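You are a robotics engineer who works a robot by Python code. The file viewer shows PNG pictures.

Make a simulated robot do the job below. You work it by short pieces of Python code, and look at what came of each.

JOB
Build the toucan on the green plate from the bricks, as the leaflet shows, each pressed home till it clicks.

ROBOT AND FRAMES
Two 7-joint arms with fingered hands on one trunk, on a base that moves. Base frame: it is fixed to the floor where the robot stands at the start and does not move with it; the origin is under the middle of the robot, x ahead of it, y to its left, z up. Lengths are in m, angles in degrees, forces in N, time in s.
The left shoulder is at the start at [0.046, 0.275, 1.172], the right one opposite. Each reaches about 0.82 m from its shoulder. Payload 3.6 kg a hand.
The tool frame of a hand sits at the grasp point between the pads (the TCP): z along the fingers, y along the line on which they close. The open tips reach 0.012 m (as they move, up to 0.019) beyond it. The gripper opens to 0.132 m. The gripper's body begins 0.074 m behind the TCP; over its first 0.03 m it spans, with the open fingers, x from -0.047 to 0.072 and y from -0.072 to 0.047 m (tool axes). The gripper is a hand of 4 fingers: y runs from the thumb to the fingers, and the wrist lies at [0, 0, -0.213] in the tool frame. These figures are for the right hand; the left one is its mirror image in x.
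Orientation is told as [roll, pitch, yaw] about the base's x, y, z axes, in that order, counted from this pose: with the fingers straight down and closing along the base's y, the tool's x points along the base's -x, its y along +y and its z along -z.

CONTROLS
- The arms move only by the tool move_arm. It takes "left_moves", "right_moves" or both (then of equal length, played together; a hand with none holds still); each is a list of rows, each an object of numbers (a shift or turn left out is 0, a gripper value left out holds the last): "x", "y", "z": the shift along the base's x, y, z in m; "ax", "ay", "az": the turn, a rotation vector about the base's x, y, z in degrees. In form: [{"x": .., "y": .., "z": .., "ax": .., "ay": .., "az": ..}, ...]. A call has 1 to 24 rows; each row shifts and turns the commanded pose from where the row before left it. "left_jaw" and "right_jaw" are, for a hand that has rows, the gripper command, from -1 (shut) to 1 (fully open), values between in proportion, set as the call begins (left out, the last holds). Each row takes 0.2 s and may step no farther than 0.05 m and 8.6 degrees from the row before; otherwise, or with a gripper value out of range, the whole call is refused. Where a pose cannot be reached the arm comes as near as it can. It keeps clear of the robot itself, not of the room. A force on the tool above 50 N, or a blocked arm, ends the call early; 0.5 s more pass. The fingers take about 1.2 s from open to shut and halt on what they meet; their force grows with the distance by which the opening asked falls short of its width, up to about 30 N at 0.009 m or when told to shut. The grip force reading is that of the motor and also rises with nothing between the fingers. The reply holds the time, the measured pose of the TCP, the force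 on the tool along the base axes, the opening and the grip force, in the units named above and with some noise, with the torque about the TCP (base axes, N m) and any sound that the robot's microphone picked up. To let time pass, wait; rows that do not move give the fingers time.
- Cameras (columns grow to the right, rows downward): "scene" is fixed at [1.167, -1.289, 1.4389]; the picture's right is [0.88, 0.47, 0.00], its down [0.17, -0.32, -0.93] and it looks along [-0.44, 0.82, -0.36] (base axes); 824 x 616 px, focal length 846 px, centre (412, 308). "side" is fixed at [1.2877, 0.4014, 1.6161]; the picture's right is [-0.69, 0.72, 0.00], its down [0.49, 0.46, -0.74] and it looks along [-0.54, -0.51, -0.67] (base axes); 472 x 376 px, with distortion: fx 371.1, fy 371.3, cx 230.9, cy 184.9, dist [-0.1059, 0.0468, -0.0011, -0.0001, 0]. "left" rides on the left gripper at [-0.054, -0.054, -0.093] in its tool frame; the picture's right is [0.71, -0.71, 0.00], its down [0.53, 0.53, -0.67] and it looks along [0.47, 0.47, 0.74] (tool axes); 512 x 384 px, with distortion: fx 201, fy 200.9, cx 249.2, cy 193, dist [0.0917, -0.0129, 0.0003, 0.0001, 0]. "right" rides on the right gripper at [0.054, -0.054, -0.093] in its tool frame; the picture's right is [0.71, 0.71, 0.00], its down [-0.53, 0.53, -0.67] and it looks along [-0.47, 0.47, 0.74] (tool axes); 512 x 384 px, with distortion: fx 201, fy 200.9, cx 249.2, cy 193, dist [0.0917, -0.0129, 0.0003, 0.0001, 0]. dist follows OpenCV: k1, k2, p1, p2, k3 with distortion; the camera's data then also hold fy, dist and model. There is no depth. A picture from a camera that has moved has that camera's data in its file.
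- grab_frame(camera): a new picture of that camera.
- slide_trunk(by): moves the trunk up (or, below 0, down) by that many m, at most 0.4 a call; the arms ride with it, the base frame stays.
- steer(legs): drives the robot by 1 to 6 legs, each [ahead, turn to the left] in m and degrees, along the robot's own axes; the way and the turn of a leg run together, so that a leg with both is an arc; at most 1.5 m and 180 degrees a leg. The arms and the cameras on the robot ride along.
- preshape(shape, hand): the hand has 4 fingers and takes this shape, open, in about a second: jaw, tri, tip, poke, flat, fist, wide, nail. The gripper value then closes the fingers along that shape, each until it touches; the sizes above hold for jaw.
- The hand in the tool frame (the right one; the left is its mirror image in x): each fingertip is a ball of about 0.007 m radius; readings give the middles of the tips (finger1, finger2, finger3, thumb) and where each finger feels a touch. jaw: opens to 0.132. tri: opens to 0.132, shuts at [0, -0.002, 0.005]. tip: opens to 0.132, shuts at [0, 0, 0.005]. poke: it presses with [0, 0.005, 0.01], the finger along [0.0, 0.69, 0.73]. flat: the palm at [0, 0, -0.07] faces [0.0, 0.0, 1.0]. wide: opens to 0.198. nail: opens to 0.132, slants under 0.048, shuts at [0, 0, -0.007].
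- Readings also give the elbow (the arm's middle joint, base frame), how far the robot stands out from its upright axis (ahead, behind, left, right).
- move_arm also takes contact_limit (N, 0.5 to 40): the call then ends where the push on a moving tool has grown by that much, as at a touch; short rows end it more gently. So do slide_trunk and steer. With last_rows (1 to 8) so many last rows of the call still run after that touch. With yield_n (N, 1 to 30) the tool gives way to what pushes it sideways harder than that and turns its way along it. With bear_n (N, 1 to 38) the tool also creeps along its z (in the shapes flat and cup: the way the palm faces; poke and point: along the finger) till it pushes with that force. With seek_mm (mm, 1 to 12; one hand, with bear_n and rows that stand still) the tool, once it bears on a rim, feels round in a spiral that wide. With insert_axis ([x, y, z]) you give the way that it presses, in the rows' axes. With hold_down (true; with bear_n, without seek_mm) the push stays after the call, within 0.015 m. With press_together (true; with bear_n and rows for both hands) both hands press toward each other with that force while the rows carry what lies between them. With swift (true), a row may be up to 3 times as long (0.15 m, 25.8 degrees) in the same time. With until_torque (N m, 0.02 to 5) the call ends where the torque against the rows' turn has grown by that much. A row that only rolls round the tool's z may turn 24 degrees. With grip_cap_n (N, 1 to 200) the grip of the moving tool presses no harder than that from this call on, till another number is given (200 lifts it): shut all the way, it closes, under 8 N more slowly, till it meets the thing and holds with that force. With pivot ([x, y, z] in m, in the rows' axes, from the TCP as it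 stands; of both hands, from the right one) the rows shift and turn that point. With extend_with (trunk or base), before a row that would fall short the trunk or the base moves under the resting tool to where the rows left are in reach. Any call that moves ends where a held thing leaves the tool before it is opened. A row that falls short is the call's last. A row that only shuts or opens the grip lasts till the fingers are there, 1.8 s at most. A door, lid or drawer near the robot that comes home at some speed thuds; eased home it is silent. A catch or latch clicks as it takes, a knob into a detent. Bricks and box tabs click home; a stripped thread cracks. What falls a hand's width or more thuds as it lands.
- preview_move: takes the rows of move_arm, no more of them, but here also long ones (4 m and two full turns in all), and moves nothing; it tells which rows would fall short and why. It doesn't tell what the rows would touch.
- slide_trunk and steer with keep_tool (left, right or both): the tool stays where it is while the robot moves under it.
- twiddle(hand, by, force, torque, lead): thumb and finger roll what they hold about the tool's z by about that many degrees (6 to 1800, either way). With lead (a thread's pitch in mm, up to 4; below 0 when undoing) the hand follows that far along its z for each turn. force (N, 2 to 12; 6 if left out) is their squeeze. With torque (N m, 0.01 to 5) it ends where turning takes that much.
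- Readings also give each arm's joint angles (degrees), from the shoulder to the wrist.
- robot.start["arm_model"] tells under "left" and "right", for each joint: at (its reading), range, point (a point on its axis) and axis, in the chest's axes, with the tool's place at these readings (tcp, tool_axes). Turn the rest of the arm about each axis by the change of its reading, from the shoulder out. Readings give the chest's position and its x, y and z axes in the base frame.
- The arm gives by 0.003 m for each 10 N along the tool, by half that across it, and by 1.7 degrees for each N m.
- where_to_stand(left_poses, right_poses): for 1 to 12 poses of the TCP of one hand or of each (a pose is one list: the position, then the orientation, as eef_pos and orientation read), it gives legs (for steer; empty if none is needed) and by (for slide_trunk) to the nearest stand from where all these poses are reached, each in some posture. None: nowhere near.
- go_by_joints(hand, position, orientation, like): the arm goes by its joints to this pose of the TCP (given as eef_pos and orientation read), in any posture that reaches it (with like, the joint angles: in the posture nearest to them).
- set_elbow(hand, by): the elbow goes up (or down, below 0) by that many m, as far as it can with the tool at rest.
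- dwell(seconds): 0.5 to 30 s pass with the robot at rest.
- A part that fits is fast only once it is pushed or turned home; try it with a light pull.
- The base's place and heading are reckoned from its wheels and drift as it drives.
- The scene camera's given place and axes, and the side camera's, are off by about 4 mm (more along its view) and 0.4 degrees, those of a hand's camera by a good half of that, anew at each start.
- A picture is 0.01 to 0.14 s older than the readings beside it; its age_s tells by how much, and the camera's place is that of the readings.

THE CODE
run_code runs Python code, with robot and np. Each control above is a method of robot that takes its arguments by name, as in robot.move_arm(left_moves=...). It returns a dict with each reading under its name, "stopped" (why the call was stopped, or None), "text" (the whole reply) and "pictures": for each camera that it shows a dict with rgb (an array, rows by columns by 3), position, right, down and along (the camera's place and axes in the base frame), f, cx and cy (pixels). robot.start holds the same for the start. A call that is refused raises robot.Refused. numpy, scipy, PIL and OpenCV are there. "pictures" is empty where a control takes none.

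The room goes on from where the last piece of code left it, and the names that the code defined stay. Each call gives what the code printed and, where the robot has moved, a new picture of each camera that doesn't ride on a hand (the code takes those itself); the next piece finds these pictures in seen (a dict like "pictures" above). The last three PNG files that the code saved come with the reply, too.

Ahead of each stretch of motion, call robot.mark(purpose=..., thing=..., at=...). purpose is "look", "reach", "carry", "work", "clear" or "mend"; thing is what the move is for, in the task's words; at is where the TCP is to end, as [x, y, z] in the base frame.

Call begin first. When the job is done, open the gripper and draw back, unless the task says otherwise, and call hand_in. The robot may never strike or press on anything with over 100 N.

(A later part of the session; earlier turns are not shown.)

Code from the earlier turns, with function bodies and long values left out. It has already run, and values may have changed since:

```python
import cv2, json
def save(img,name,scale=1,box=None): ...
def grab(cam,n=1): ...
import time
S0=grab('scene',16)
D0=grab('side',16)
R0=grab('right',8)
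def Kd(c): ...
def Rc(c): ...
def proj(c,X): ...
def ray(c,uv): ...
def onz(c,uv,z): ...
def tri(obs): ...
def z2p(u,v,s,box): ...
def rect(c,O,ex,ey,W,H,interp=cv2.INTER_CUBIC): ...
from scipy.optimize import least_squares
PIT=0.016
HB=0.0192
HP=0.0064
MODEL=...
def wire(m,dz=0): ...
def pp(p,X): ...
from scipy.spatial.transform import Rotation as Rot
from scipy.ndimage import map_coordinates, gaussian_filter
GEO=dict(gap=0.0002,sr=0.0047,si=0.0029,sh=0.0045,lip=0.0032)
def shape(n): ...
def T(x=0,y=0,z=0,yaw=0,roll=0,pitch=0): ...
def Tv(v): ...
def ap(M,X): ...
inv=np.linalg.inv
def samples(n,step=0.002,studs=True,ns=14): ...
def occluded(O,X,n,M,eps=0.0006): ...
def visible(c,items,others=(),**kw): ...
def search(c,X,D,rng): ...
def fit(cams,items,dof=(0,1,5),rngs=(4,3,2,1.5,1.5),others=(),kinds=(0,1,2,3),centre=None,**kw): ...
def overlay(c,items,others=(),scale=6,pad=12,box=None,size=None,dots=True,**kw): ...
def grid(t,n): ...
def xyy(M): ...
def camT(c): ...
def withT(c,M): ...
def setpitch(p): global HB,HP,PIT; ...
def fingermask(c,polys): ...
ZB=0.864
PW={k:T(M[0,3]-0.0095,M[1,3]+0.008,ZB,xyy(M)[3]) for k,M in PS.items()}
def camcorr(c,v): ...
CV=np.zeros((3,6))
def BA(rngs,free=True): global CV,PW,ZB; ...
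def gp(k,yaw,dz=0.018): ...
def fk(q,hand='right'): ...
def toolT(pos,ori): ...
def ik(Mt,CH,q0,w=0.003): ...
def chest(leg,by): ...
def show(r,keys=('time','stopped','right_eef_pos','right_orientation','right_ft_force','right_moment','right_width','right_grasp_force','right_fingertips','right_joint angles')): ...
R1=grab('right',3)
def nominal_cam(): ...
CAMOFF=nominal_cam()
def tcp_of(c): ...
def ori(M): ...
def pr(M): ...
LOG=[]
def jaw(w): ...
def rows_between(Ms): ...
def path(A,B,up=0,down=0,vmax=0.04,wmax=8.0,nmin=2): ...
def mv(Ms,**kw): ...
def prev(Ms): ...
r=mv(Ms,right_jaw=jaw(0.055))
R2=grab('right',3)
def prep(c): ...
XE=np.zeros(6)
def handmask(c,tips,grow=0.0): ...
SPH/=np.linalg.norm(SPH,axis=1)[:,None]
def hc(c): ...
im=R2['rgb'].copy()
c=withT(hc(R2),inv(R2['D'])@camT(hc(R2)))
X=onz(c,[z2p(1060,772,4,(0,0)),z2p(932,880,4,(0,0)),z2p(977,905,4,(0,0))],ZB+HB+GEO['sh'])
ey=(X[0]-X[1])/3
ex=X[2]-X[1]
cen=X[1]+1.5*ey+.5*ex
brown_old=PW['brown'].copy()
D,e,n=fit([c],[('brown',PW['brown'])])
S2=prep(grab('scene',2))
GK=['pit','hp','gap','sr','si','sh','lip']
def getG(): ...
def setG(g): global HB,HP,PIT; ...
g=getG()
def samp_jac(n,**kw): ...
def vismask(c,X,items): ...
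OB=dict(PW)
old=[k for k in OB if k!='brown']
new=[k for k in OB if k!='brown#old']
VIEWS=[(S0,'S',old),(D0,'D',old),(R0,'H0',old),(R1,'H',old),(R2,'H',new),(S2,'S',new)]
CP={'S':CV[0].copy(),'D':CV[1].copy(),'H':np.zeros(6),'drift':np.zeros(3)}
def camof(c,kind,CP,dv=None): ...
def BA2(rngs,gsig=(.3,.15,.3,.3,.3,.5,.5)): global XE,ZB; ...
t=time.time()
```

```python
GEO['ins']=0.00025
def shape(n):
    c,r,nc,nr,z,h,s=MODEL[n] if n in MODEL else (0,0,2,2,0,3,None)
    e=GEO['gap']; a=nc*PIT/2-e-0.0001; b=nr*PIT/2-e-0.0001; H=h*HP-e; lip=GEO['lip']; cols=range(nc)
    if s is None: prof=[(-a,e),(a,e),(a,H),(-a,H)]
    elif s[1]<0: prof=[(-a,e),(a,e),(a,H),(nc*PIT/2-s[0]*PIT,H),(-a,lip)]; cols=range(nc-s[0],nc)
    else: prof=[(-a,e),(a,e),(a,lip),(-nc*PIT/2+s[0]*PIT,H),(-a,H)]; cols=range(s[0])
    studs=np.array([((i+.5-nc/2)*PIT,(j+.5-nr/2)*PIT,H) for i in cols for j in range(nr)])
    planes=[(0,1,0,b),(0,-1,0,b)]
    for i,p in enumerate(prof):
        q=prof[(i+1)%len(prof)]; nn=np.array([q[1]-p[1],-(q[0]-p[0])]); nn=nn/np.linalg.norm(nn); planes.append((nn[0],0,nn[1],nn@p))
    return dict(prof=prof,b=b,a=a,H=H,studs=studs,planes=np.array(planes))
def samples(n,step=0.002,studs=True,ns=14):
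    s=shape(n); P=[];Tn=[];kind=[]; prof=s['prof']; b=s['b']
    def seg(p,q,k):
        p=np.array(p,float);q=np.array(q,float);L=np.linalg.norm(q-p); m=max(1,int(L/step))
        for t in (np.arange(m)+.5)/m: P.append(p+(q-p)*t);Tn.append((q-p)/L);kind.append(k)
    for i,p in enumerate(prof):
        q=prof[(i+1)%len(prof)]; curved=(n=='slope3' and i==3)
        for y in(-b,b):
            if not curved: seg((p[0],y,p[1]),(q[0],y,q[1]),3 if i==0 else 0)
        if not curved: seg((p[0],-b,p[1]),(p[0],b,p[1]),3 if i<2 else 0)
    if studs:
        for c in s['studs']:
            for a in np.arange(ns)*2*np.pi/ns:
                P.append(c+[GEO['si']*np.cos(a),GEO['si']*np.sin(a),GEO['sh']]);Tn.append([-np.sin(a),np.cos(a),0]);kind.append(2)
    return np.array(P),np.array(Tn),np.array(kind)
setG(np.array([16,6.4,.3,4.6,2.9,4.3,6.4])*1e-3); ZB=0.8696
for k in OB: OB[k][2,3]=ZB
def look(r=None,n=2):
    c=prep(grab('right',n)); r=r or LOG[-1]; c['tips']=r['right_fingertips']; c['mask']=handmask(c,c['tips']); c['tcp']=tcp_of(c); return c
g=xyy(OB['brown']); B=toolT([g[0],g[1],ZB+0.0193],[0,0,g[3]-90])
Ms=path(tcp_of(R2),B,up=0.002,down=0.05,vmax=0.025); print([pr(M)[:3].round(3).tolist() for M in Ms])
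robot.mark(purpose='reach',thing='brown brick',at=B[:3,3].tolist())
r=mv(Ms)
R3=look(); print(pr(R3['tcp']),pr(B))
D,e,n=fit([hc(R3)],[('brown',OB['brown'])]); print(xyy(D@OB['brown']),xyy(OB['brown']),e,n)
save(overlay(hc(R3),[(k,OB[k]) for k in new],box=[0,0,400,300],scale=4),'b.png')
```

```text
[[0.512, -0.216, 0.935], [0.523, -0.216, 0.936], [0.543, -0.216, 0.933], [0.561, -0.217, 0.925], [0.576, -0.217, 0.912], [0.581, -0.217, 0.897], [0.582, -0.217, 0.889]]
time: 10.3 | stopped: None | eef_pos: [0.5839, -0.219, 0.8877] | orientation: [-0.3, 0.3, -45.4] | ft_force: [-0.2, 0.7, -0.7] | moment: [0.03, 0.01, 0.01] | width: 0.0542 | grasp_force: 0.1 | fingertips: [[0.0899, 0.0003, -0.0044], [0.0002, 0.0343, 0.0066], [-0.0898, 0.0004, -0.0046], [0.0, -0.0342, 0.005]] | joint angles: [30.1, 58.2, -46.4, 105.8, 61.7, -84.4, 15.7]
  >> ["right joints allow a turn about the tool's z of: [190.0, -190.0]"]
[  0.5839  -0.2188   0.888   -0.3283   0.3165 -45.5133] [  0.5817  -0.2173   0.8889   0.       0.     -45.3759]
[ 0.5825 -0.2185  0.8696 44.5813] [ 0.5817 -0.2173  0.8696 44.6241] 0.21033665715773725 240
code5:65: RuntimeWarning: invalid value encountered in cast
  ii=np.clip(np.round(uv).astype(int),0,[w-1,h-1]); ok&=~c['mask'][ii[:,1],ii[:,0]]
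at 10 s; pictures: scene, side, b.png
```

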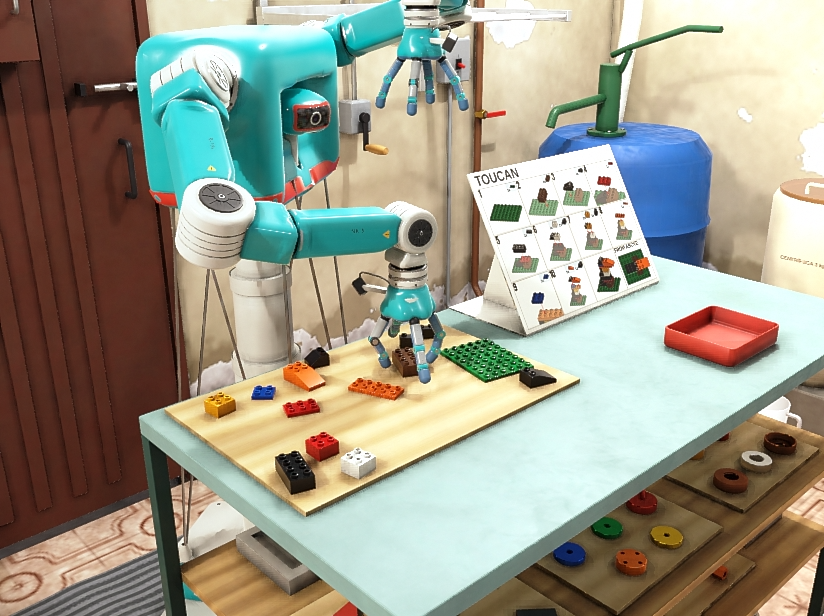

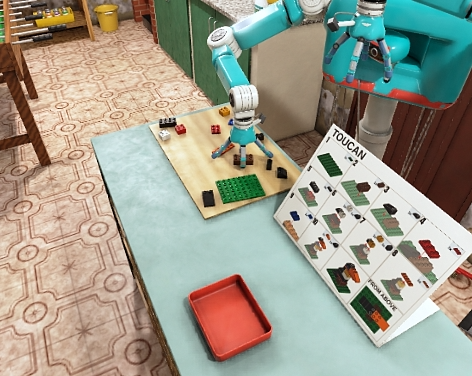

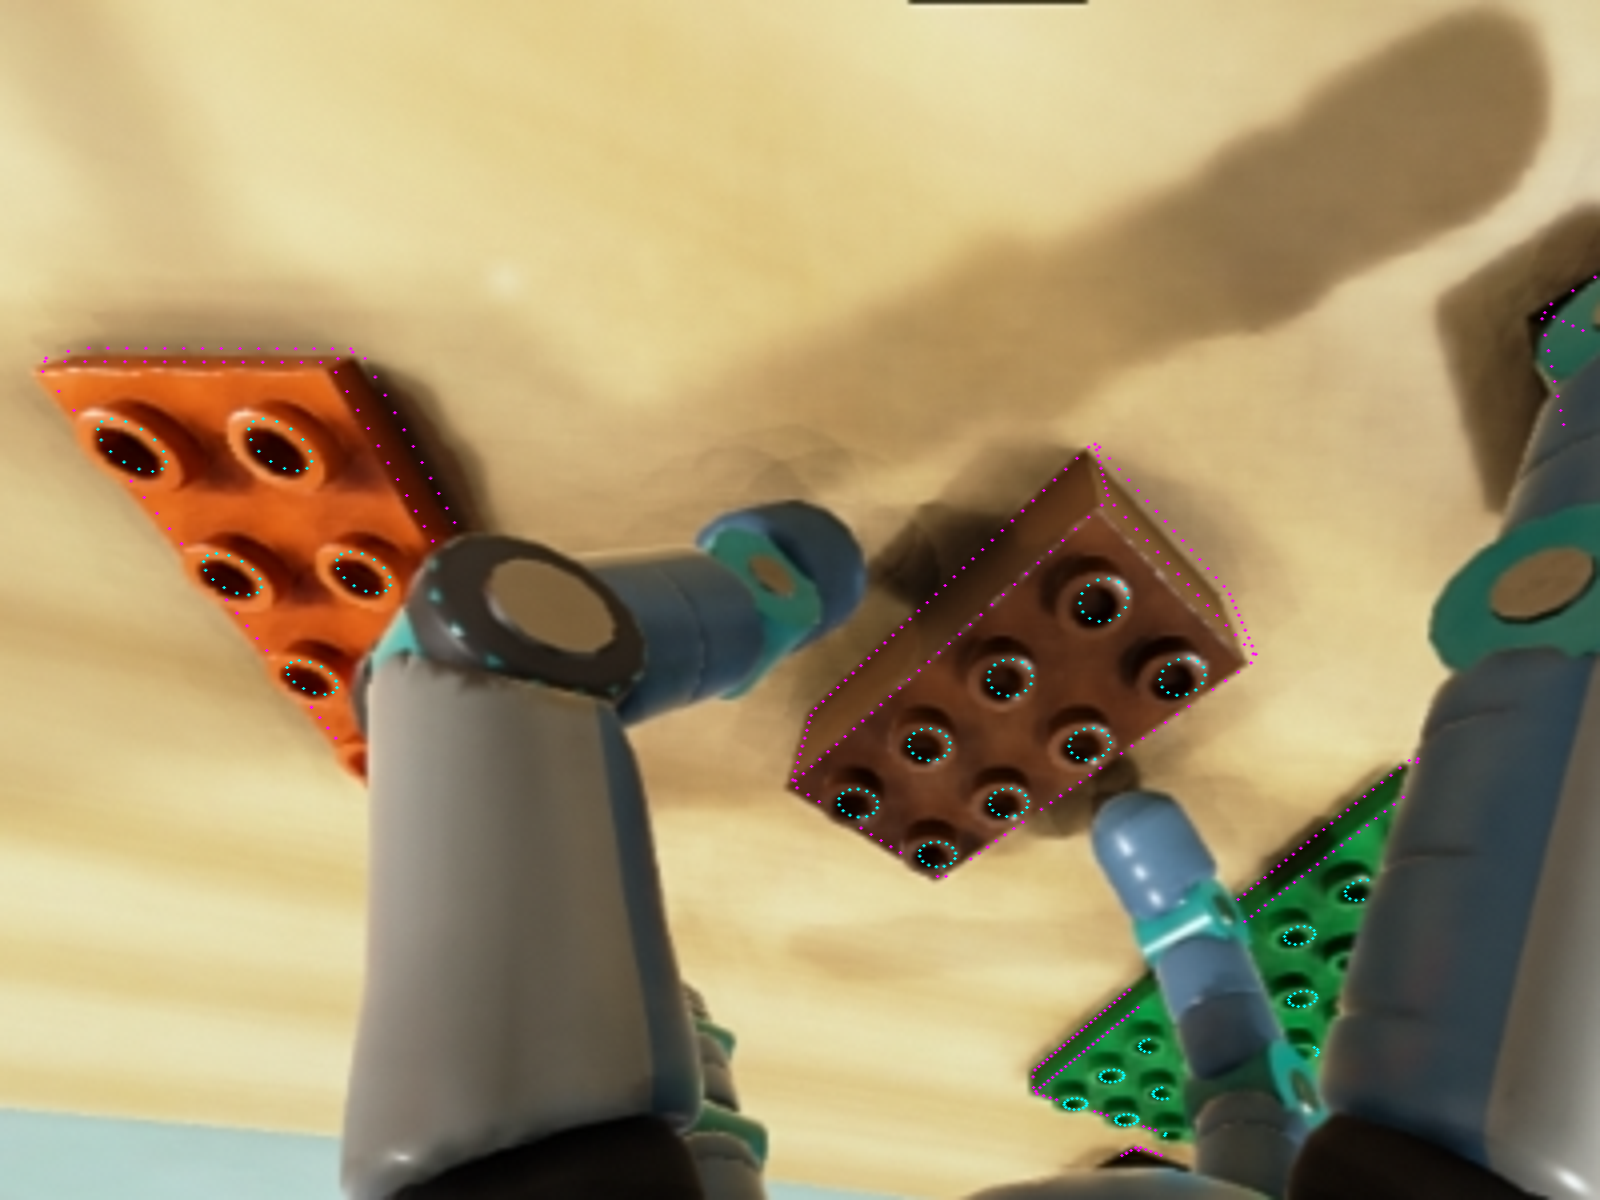

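```python
def hold(n=1,**kw):
    return mv([np.eye(4)]*(n+1),**kw)
r=hold(right_jaw=-1)
R4=look(); print(pr(R4['tcp']))
def fit6(c,n,M,others=(),dof=(0,1,2,3,4,5),rngs=(4,3,2,1.5,1.5)):
    D,e,m=fit([hc(c)],[(n,M)],dof=dof,others=others,rngs=rngs,step=0.0012,centre=ap(M,[0,0,shape(n)['H']/2])); return D@M,e,m
def p6(M): return np.r_[M[:3,3]*1e3,Rot.from_matrix(M[:3,:3]).as_euler('xyz',degrees=True)].round(2)
for c in (R3,R4):
    for dof in ((0,1,5),(0,1,2,3,4,5)):
        M,e,m=fit6(c,'brown',OB['brown'],dof=dof); print(p6(M),round(e,2),m,'in hand',p6(np.diag([-1,1,-1,1])@inv(c['tcp'])@M))
save(overlay(hc(R4),[('brown',M)],size=900,pad=25),'a.png')
```

```text
time: 12.2 | stopped: None | eef_pos: [0.584, -0.2191, 0.8879] | orientation: [-0.3, 0.3, -45.5] | ft_force: [0.2, 0.1, 0.1] | moment: [-0.03, 0.03, -0.01] | width: 0.0291 | grasp_force: 30.1 | fingertips: [[0.0863, 0.0001, -0.0009], [-0.0003, 0.0191, 0.0041], [-0.0875, 0.0001, -0.0017], [0.0006, -0.0195, 0.0044]] | joint angles: [30.1, 58.2, -46.4, 105.9, 61.7, -84.4, 15.7]
  >> ['right_mean force: [0.11, 0.02, -0.1]', 'right_touch: [-, [-0.0009, 0.0149, 0.0047], -, [-0.0001, -0.0159, 0.0034]]', "right joints allow a turn about the tool's z of: [190.0, -190.0]"]
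[  0.584   -0.2189   0.8882  -0.3159   0.2742 -45.5697]
[ 582.49 -218.46  869.6     0.      0.     44.59] 0.21 334 in hand [ -1.13  -0.69 -18.41  -0.32  -0.33  90.11]
[ 582.43 -218.5   869.58    0.15    0.32   44.63] 0.18 342 in hand [ -1.15  -0.75 -18.42  -0.16  -0.01  90.15]
[ 584.02 -217.67  869.6     0.      0.     44.59] 0.56 265 in hand [ -0.76   0.99 -18.64  -0.28  -0.32  90.16]
[ 582.94 -218.15  870.91   -0.14    1.01   44.57] 0.17 261 in hand [ -1.18  -0.13 -17.34  -0.42   0.69  90.13]
at 12 s; pictures: scene, side, a.png
```

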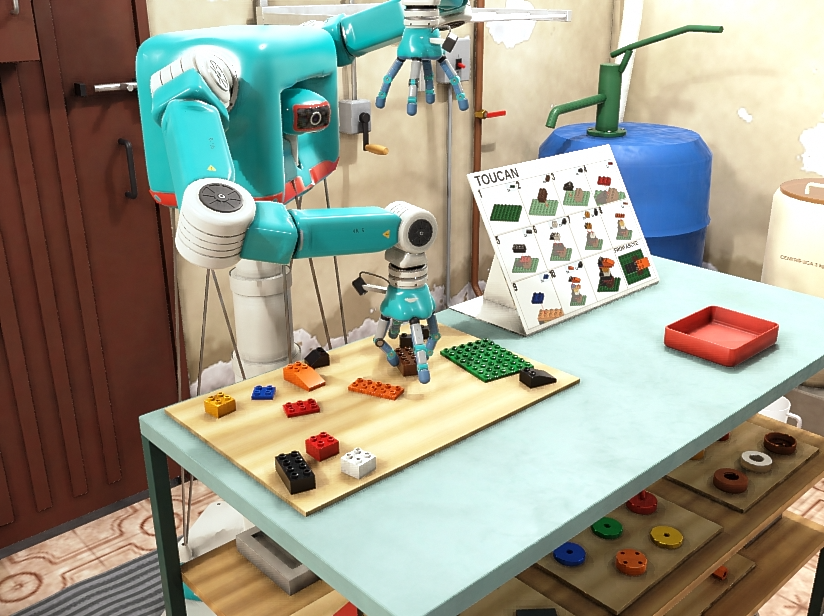

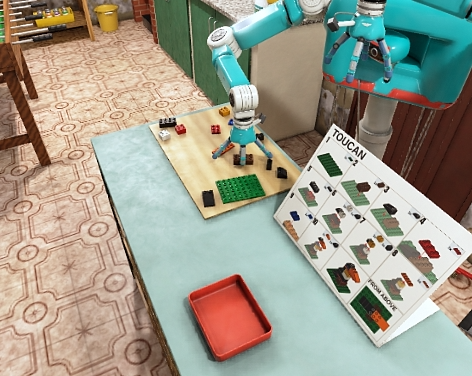

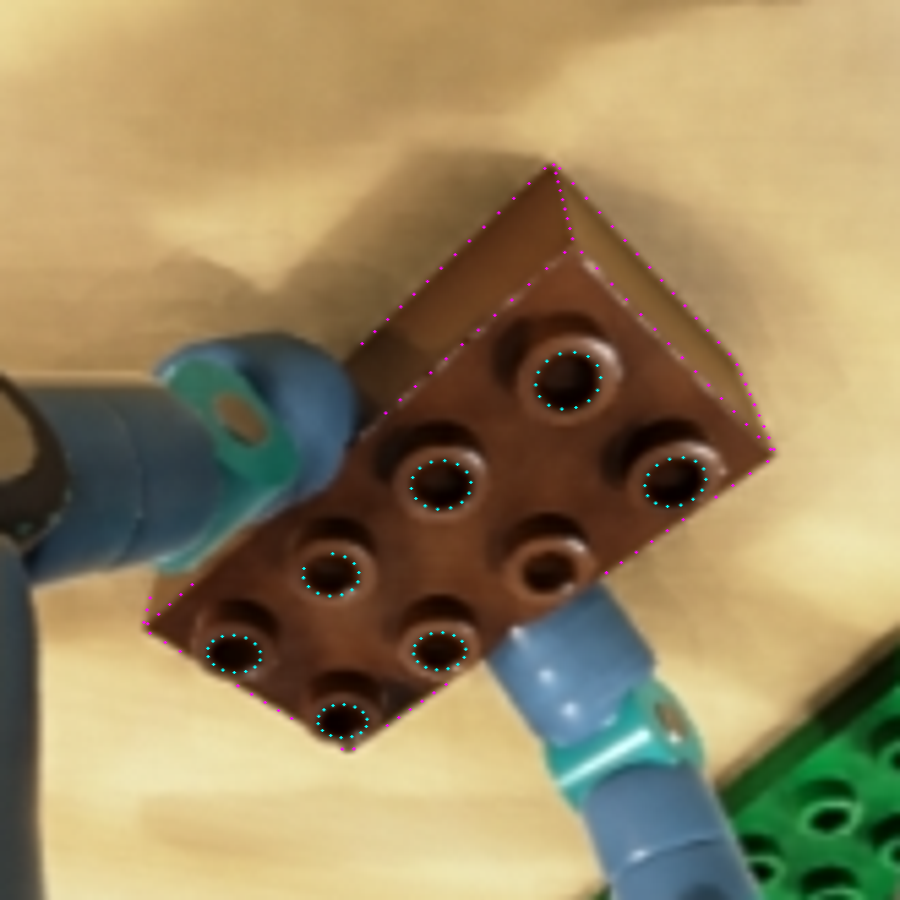

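```python
def local(n):
    c,r_,nc,nr,z,h,s=MODEL[n]; return T((c+nc/2-4)*PIT,(r_+nr/2-3)*PIT,z*HP)
LOOSE={k:OB[k].copy() for k in new if k!='plate'}; PLATE=OB['plate'].copy(); BUILT=['plate']
def asm(Pl=None): return [(k,(PLATE if Pl is None else Pl)@local(k)) for k in BUILT]
def boxdist(X,n,M):
    s=shape(n); x=ap(inv(M),X); lo=np.array([-s['a'],-s['b'],0]); hi=np.array([s['a'],s['b'],s['H']+GEO['sh']])
    return np.linalg.norm(np.maximum(0,np.maximum(lo-x,x-hi)),axis=1)
def clearance(Ms,w,held=None,skip=(),side=(0.087,-0.001)):
    pts=[(0,w/2+.007,.0055,.007),(0,-w/2-.007,.0055,.007),(0,w/2+.011,-.01,.009),(0,-w/2-.011,-.01,.009)]
    for sg in(1,-1): pts+=[(sg*side[0],0,side[1],.0075),(sg*(side[0]-.009),0,side[1]-.014,.009),(sg*(side[0]+.007),0,side[1]-.007,.0075)]
    pts=np.array(pts); lab=['pinch']*4+['side']*6
    if held:
        P=samples(held[0],step=.006,studs=False)[0]; P=ap(held[1],P[P[:,2]<.001]); pts=np.vstack([pts,np.c_[P,np.zeros(len(P))]]); lab+=['held']*len(P)
    lab=np.array(lab); fine=[]
    for A,B in zip(Ms[:-1],Ms[1:]):
        a,b=pr(A),pr(B)
        for u in np.linspace(0,1,5): v=a+(b-a)*u; fine.append(toolT(v[:3],v[3:]))
    X=np.concatenate([ap(M,pts[:,:3]) for M in fine]); rad=np.tile(pts[:,3],len(fine)); L=np.tile(lab,len(fine)); out=[]
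    for n,M in list(LOOSE.items())+asm():
        if n in skip: continue
        d=boxdist(X,n,M)-rad
        for l in('pinch','side','held'):
            if (L==l).any() and d[L==l].min()<0.012: out.append('%s-%s %.1f'%(l,n,d[L==l].min()*1e3))
    print('clearances <12mm:',out)
def path2(A,B,lift=0.02,drop=0.0,up=0.04,down=0.05,**kw):
    A2=T(z=lift)@A; B2=T(z=drop)@B
    return ([A] if lift else [])+path(A2,B2,up=up,down=down,**kw)+([B] if drop else [])
def flat(M):
    v=xyy(M); return T(*v)
HELD=('brown',inv(R4['tcp'])@M); del LOOSE['brown']
def tool_for(n,G,dz=0):
    return T(z=dz)@PLATE@local(n)@inv(G)
B=tool_for('brown',HELD[1],0.012); print(pr(B))
Ms=path2(R4['tcp'],B,lift=0.018,up=0.03,down=0.04); print(len(Ms)); clearance(Ms,0.03,HELD); prev(Ms)
```

```text
[   0.696    -0.1464    0.9053    0.6929    0.4187 -120.8747]
13
clearances <12mm: ['side-black12 3.8', 'held-plate 8.3']
every row is in reach
right fingertips at the last pose, as now bent (base frame): [[0.739, -0.072, 0.906], [0.711, -0.156, 0.901], [0.65, -0.221, 0.906], [0.678, -0.136, 0.9]]
at 12 s; pictures: scene, side
```

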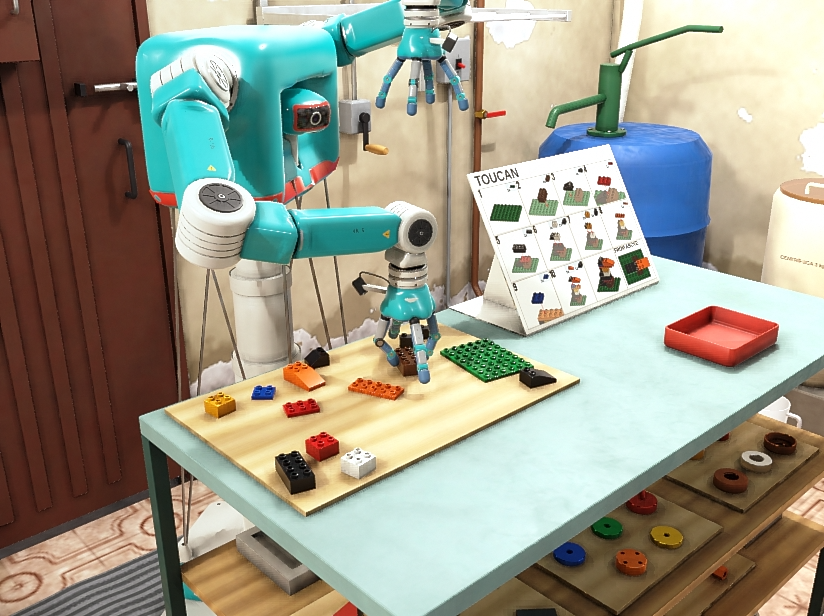

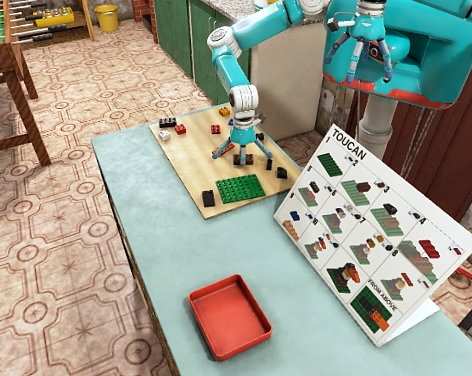

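```python
Ms=path2(R4['tcp'],B,lift=0.022,up=0.03,down=0.04)
robot.mark(purpose='carry',thing='brown brick',at=tool_for('brown',HELD[1])[:3,3].tolist())
r=mv(Ms)
R5=look(n=3); print(pr(R5['tcp']),pr(B))
def measure(c,name,G,rng0=5,show_=True,dofA=(0,1,5)):
    """fit held brick and assembly in one picture"""
    Mh,e,m=fit6(c,name,c['tcp']@G,rngs=(rng0,3,2,1.5,1.5))
    out={}
    for dof in (dofA,(0,1,2,3,4,5)):
        D,e2,m2=fit([hc(c)],asm(),dof=dof,others=[(name,Mh)],rngs=(rng0,3,2,1.5,1.5),step=0.0015,centre=(PLATE@local(name))[:3,3]); Pl=D@PLATE
        rel=inv(Pl@local(name))@Mh; out[len(dof)]=Pl
        print('dof',len(dof),'plate',p6(Pl),round(e2,2),m2,'| held vs seat',p6(rel))
    print('held in hand',p6(np.diag([-1,1,-1,1])@inv(c['tcp'])@Mh),round(e,2),m)
    if show_: save(overlay(hc(c),asm(out[6])+[(name,Mh)],box=[150,50,400,290],scale=5,step=0.002),'a.png')
    return Mh,out
Mh,out=measure(R5,'brown',HELD[1])
```

```text
time: 15.0 | stopped: None | eef_pos: [0.6931, -0.1481, 0.9047] | orientation: [0.7, 0.0, -120.9] | ft_force: [-0.1, -0.3, -0.1] | moment: [0.0, 0.0, -0.01] | width: 0.0291 | grasp_force: 29.8 | fingertips: [[0.0755, 0.0007, 0.0034], [-0.0003, 0.0191, 0.0041], [-0.0776, -0.0003, 0.0044], [0.0006, -0.0195, 0.0044]] | joint angles: [43.2, 37.6, -38.7, 76.6, 53.8, -92.5, 77.7]
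  >> ['right_touch: [-, [0.0, 0.0152, 0.0039], -, [0.0, -0.016, 0.0043]]', "right joints allow a turn about the tool's z of: [140.0, -260.0]"]
[   0.6949   -0.1473    0.9041    0.646     0.1938 -120.9128] [   0.696    -0.1464    0.9053    0.6929    0.4187 -120.8747]
dof 3 plate [ 683.51 -137.89  869.6     0.      0.    -30.69] 0.51 569 | held vs seat [-1.29 -0.94 11.   -0.02 -0.18  0.07]
dof 6 plate [ 683.41 -137.97  868.65   -0.07    0.12  -30.69] 0.19 572 | held vs seat [-1.28 -0.85 11.98  0.05 -0.3   0.07]
held in hand [ -1.29  -0.14 -17.14  -0.21   0.46  90.29] 0.22 251
at 15 s; pictures: scene, side, a.png
```

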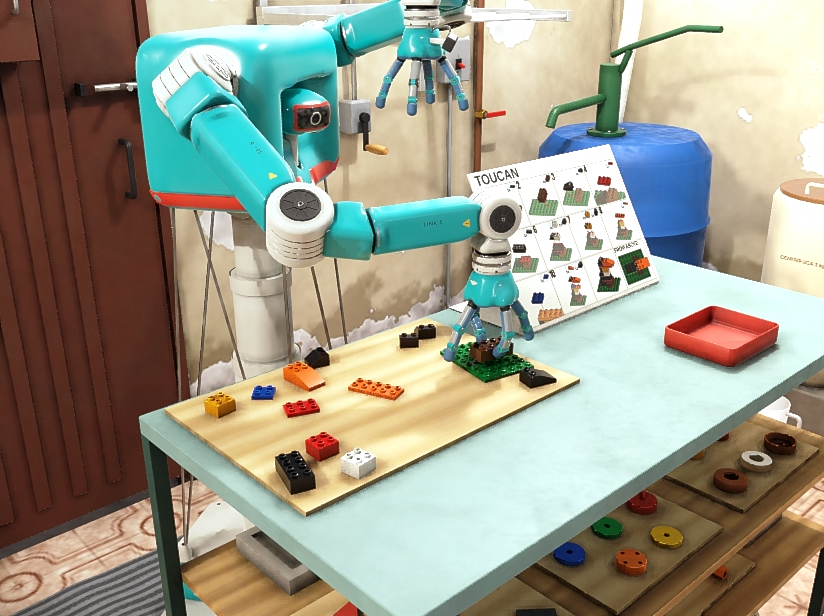

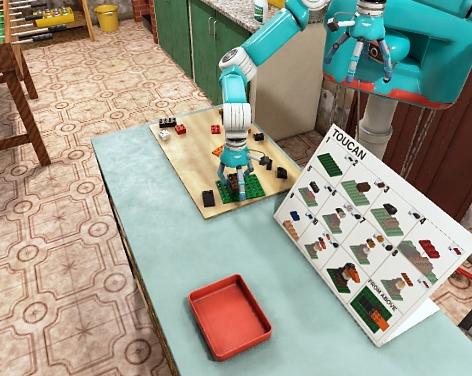

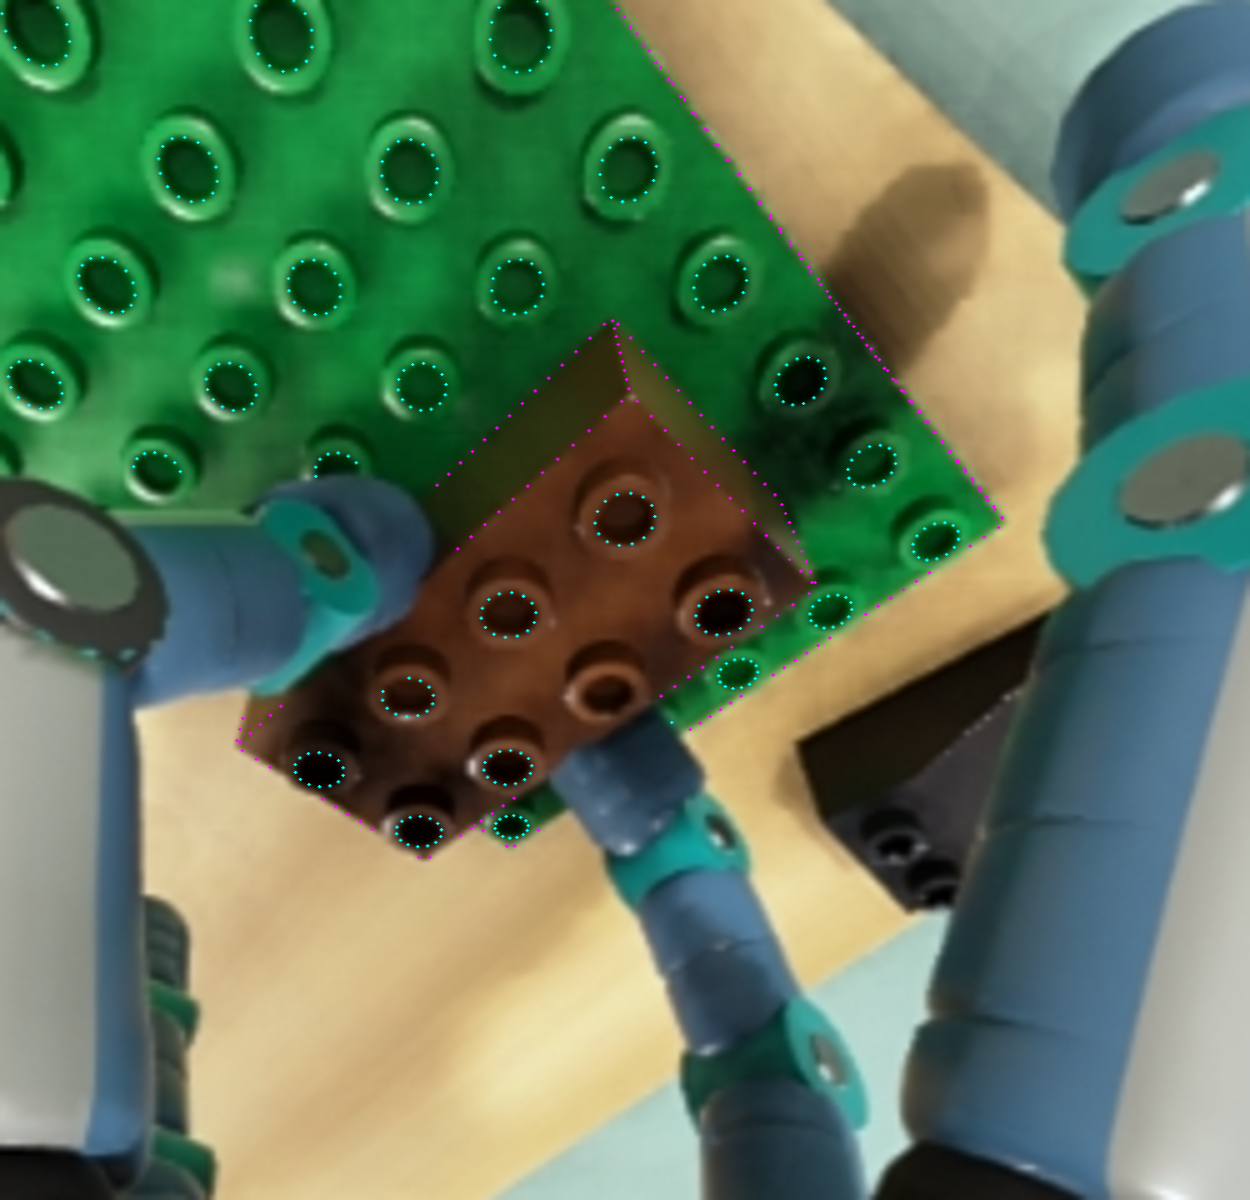

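```python
def handmask(c,tips,grow=0.0):
    h,w=c['rgb'].shape[:2]; m=np.zeros((h,w),np.uint8)
    P3=lambda pts:np.array(pts,float)/3
    for p in ([(130,1152),(260,1005),(250,880),(258,490),(300,430),(350,392),(440,405),(490,470),(535,780),(580,860),(585,920),(680,905),(800,868),(960,870),(990,825),(1000,740),(1092,500),(1300,480),(1335,570),(1240,960),(1230,1040),(1350,1152)],[(670,0),(825,0),(825,12),(670,12)]):
        cv2.fillPoly(m,[P3(p).astype(np.int32)],1)
    cc=withT(c,CAMOFF@Tv(np.r_[XE[:3]*1e-3,np.radians(XE[3:])]))
    chains=[]
    for tip,sg in((tips[3],-1),(tips[1],1)):
        t=np.array(tip); chains.append([(t,.008),(t+[0,sg*.006,-.013],.0088),(np.array([0,sg*.05,-.038]),.0095),(np.array([0,sg*.035,-.075]),.012 if sg>0 else .004)])
    for tip,sg in((tips[0],1),(tips[2],-1)):
        t=np.array(tip); b=np.array([sg*.032,0,-.074]); pj=b+(t-b)*.5+[sg*.003,0,0]
        chains.append([(t,.0085),(t+(pj-t)*.35,.0095),(pj,.0105),(b,.009)])
    for ch in chains:
        for (a,ra),(b,rb) in zip(ch[:-1],ch[1:]):
            for u in np.linspace(0,1,8):
                q=a+(b-a)*u; rr=ra+(rb-ra)*u+grow; uv=proj(cc,q+SPH*rr); cv2.fillConvexPoly(m,cv2.convexHull(np.clip(uv,-2000,2000).astype(np.int32)),1)
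    return m>0
import warnings; warnings.filterwarnings('ignore')
def correct(c,name,Mh,Pl,dz,tilt=True):
    """tool pose that puts the held brick dz above its seat"""
    seat=T(z=dz)@Pl@local(name); G=inv(c['tcp'])@Mh; B=seat@inv(G)
    return B
B=correct(R5,'brown',Mh,out[6],0.0058); print(pr(B)-pr(R5['tcp']))
r=mv(path(R5['tcp'],B,nmin=2))
HELD=('brown',inv(R5['tcp'])@Mh); PLATE=flat(out[6])
R6=look(n=3); print(pr(R6['tcp'])-pr(B))
Mh,out=measure(R6,'brown',HELD[1],3)
im=R6['rgb'].copy(); im[R6['mask']]*=[1.6,.6,.6]; save(np.clip(im,0,255),'b.png',2)
```

```text
[ 0.0016  0.     -0.0062 -0.2988 -0.055  -0.0665]
time: 15.7 | stopped: None | eef_pos: [0.6961, -0.1466, 0.8979] | orientation: [0.8, 0.2, -120.7] | ft_force: [0.4, -0.2, 0.3] | moment: [0.01, 0.02, 0.01] | width: 0.0291 | grasp_force: 29.8 | fingertips: [[0.0755, 0.0007, 0.0034], [-0.0003, 0.0191, 0.0041], [-0.0776, -0.0003, 0.0044], [0.0006, -0.0195, 0.0044]] | joint angles: [43.2, 37.0, -39.0, 75.2, 53.5, -91.6, 76.9]
  >> ['right_touch: [-, [-0.0002, 0.0152, 0.0034], -, [-0.0007, -0.0159, 0.0044]]', "right joints allow a turn about the tool's z of: [140.0, -250.0]"]
[-0.0002  0.0001  0.0014  0.3193  0.0472  0.2398]
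dof 3 plate [ 682.53 -138.98  868.65    0.      0.    -30.75] 0.73 541 | held vs seat [ 0.2   1.27  7.19 -0.12 -0.39  0.35]
dof 6 plate [ 682.61 -138.83  869.64   -0.14    0.14  -30.75] 0.25 542 | held vs seat [ 0.18  1.07  6.24  0.02 -0.54  0.35]
held in hand [ -1.25  -0.03 -17.13  -0.3    0.28  90.34] 0.21 266
at 16 s; pictures: scene, side, a.png, b.png
```

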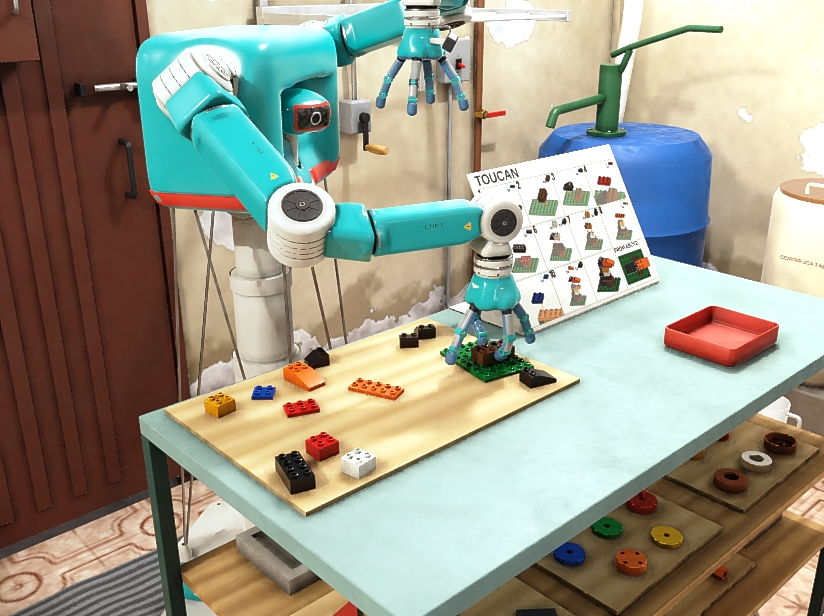

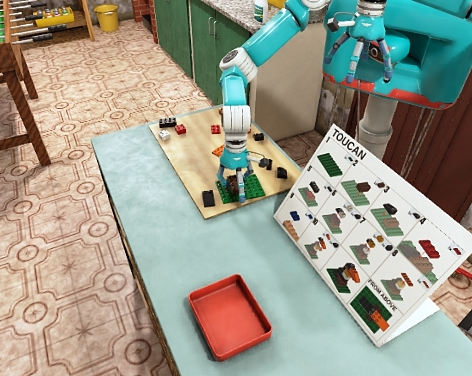

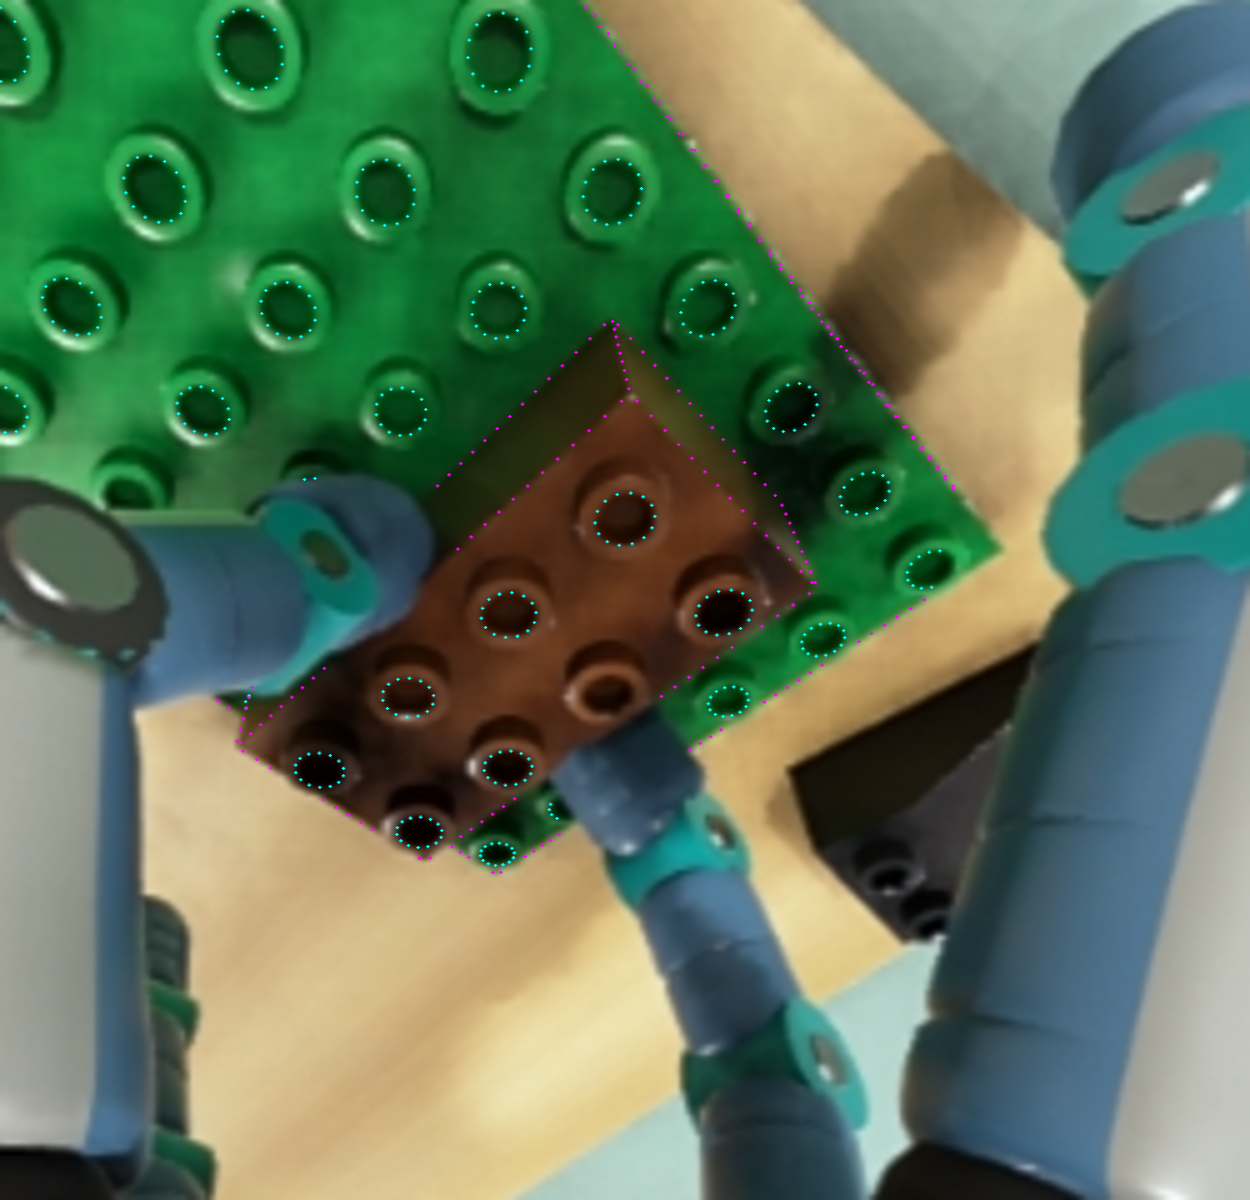

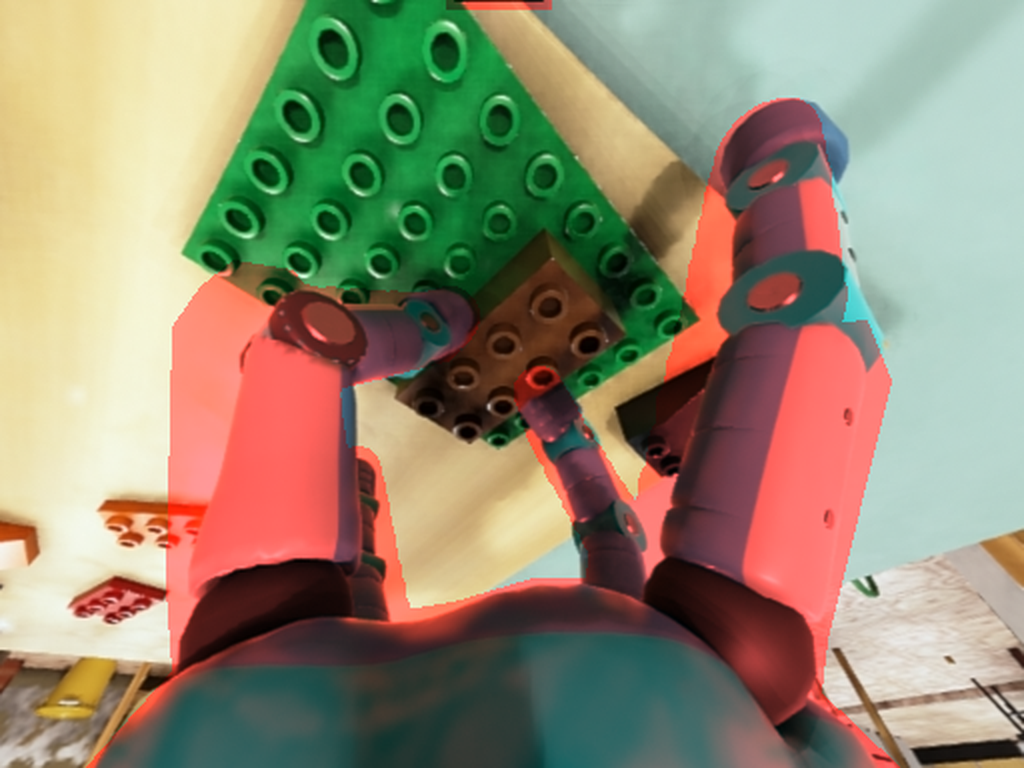

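```python
for i in range(3):
    c=robot.grab_frame(camera='right')['pictures']['right']; print(pr(tcp_of(c)),c['age_s'],np.abs(c['rgb'].astype(float)-R6['rgb']).mean())
print([np.abs(f.astype(float)-R6['rgb']).mean().round(2) for f in R6['all']],[np.abs(f.astype(float)-R5['rgb']).mean().round(2) for f in R5['all']])
R7=look(n=3); print(pr(R7['tcp']),pr(R6['tcp']))
Mh,out=measure(R7,'brown',HELD[1],3,show_=False)
print(LOG[-1]['text'])
```

```text
[   0.6963   -0.1472    0.8994    0.6664    0.1859 -120.7394] 0.033 10.634872997579501
[   0.6963   -0.1472    0.8994    0.6664    0.1859 -120.7394] 0.033 7.06106566999036
[   0.6963   -0.1472    0.8994    0.6664    0.1859 -120.7394] 0.033 9.124360830425555
[np.float64(2.91), np.float64(2.16), np.float64(5.04)] [np.float64(3.56), np.float64(0.89), np.float64(2.78)]
[   0.6963   -0.1472    0.8994    0.6664    0.1859 -120.7394] [   0.6963   -0.1472    0.8994    0.6664    0.1859 -120.7394]
dof 3 plate [ 682.53 -138.98  868.65    0.      0.    -30.75] 0.73 541 | held vs seat [ 0.19  1.28  7.19 -0.11 -0.39  0.35]
dof 6 plate [ 682.61 -138.83  869.64   -0.14    0.14  -30.75] 0.25 542 | held vs seat [ 0.17  1.07  6.25  0.03 -0.53  0.36]
held in hand [ -1.26  -0.04 -17.12  -0.3    0.28  90.34] 0.22 267
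time: 15.7
left_eef_pos: [0.4726, 0.0461, 1.2444]
left_orientation: [0.0, 0.1, 14.7]
left_ft_force: [-0.6, 0.0, 0.9]
left_moment: [0.0, -0.02, -0.02]
left_width: 0.1321
left_grasp_force: 0.2
left_shape: jaw
left_fingertips: [[-0.0729, 0.0002, 0.0046], [-0.0003, 0.0727, 0.0044], [0.0734, 0.0001, 0.0048], [0.0003, -0.0732, 0.0047]]
left_joint angles: [107.2, 19.1, -63.6, 86.7, -73.4, 99.5, 2.7]
left_elbow: [0.387, 0.3115, 1.402]
right_eef_pos: [0.6961, -0.1466, 0.8979]
right_orientation: [0.8, 0.2, -120.7]
right_ft_force: [0.4, -0.2, 0.3]
right_moment: [0.01, 0.02, 0.01]
right_width: 0.0291
right_grasp_force: 29.8
right_shape: tip
right_fingertips: [[0.0755, 0.0007, 0.0034], [-0.0003, 0.0191, 0.0041], [-0.0776, -0.0003, 0.0044], [0.0006, -0.0195, 0.0044]]
right_touch: [-, [-0.0002, 0.0152, 0.0034], -, [-0.0007, -0.0159, 0.0044]]
right_joint angles: [43.2, 37.0, -39.0, 75.2, 53.5, -91.6, 76.9]
right_elbow: [0.4768, -0.339, 1.1217]
right joints allow a turn about the tool's z of: [140.0, -250.0]
trunk travel left (down, up): [-0.563, 0.113]
robot x, y, heading: [0.1202, 0.0063, 14.7]
stands out: [0.582, 0.259, 0.344, 0.504]
chest position: [0.1216, 0.0093, 1.2819]
chest axes: [[0.9668, 0.2555, -0.0044], [-0.2555, 0.9668, 0.0], [0.0042, 0.0011, 1.0]]
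at 16 s; pictures: none, as the robot has not moved
```

```python
B=correct(R7,'brown',Mh,out[6],0.0052); B2=T(z=-0.003)@B
robot.mark(purpose='work',thing='brown brick',at=(T(z=-.0052)@B)[:3,3].tolist())
r=mv([R7['tcp'],B,T(z=-0.0015)@B,B2],contact_limit=5)
HELD=('brown',inv(R7['tcp'])@Mh)
R8=look(n=2); print(pr(R8['tcp'])-pr(B2))
Mh,out=measure(R8,'brown',HELD[1],3)
```

```text
time: 16.7 | stopped: None | eef_pos: [0.6959, -0.1479, 0.8961] | orientation: [0.1, 0.0, -121.2] | ft_force: [0.3, -0.9, 1.6] | moment: [0.03, 0.0, 0.0] | width: 0.0291 | grasp_force: 30.0 | fingertips: [[0.0755, 0.0007, 0.0034], [-0.0003, 0.0191, 0.0041], [-0.0776, -0.0003, 0.0044], [0.0006, -0.0195, 0.0044]] | joint angles: [43.2, 36.8, -38.8, 74.3, 53.8, -91.5, 76.7]
  >> ['right_touch: [-, [-0.0006, 0.015, 0.0038], -, [-0.0006, -0.0153, 0.0043]]', "right joints allow a turn about the tool's z of: [140.0, -250.0]"]
[ 0.0001  0.0014  0.0002 -0.0443 -0.1069 -0.2015]
dof 3 plate [ 682.9  -137.66  868.65    0.      0.    -31.03] 0.42 527 | held vs seat [-0.32  0.25  3.57  0.18  0.2   0.17]
dof 6 plate [ 682.81 -137.73  868.12   -0.08    0.02  -31.04] 0.23 531 | held vs seat [-0.29  0.35  4.11  0.26  0.18  0.18]
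held in hand [ -1.31  -0.12 -16.92   0.13   0.29  90.44] 0.17 264
at 17 s; pictures: scene, side, a.png
```

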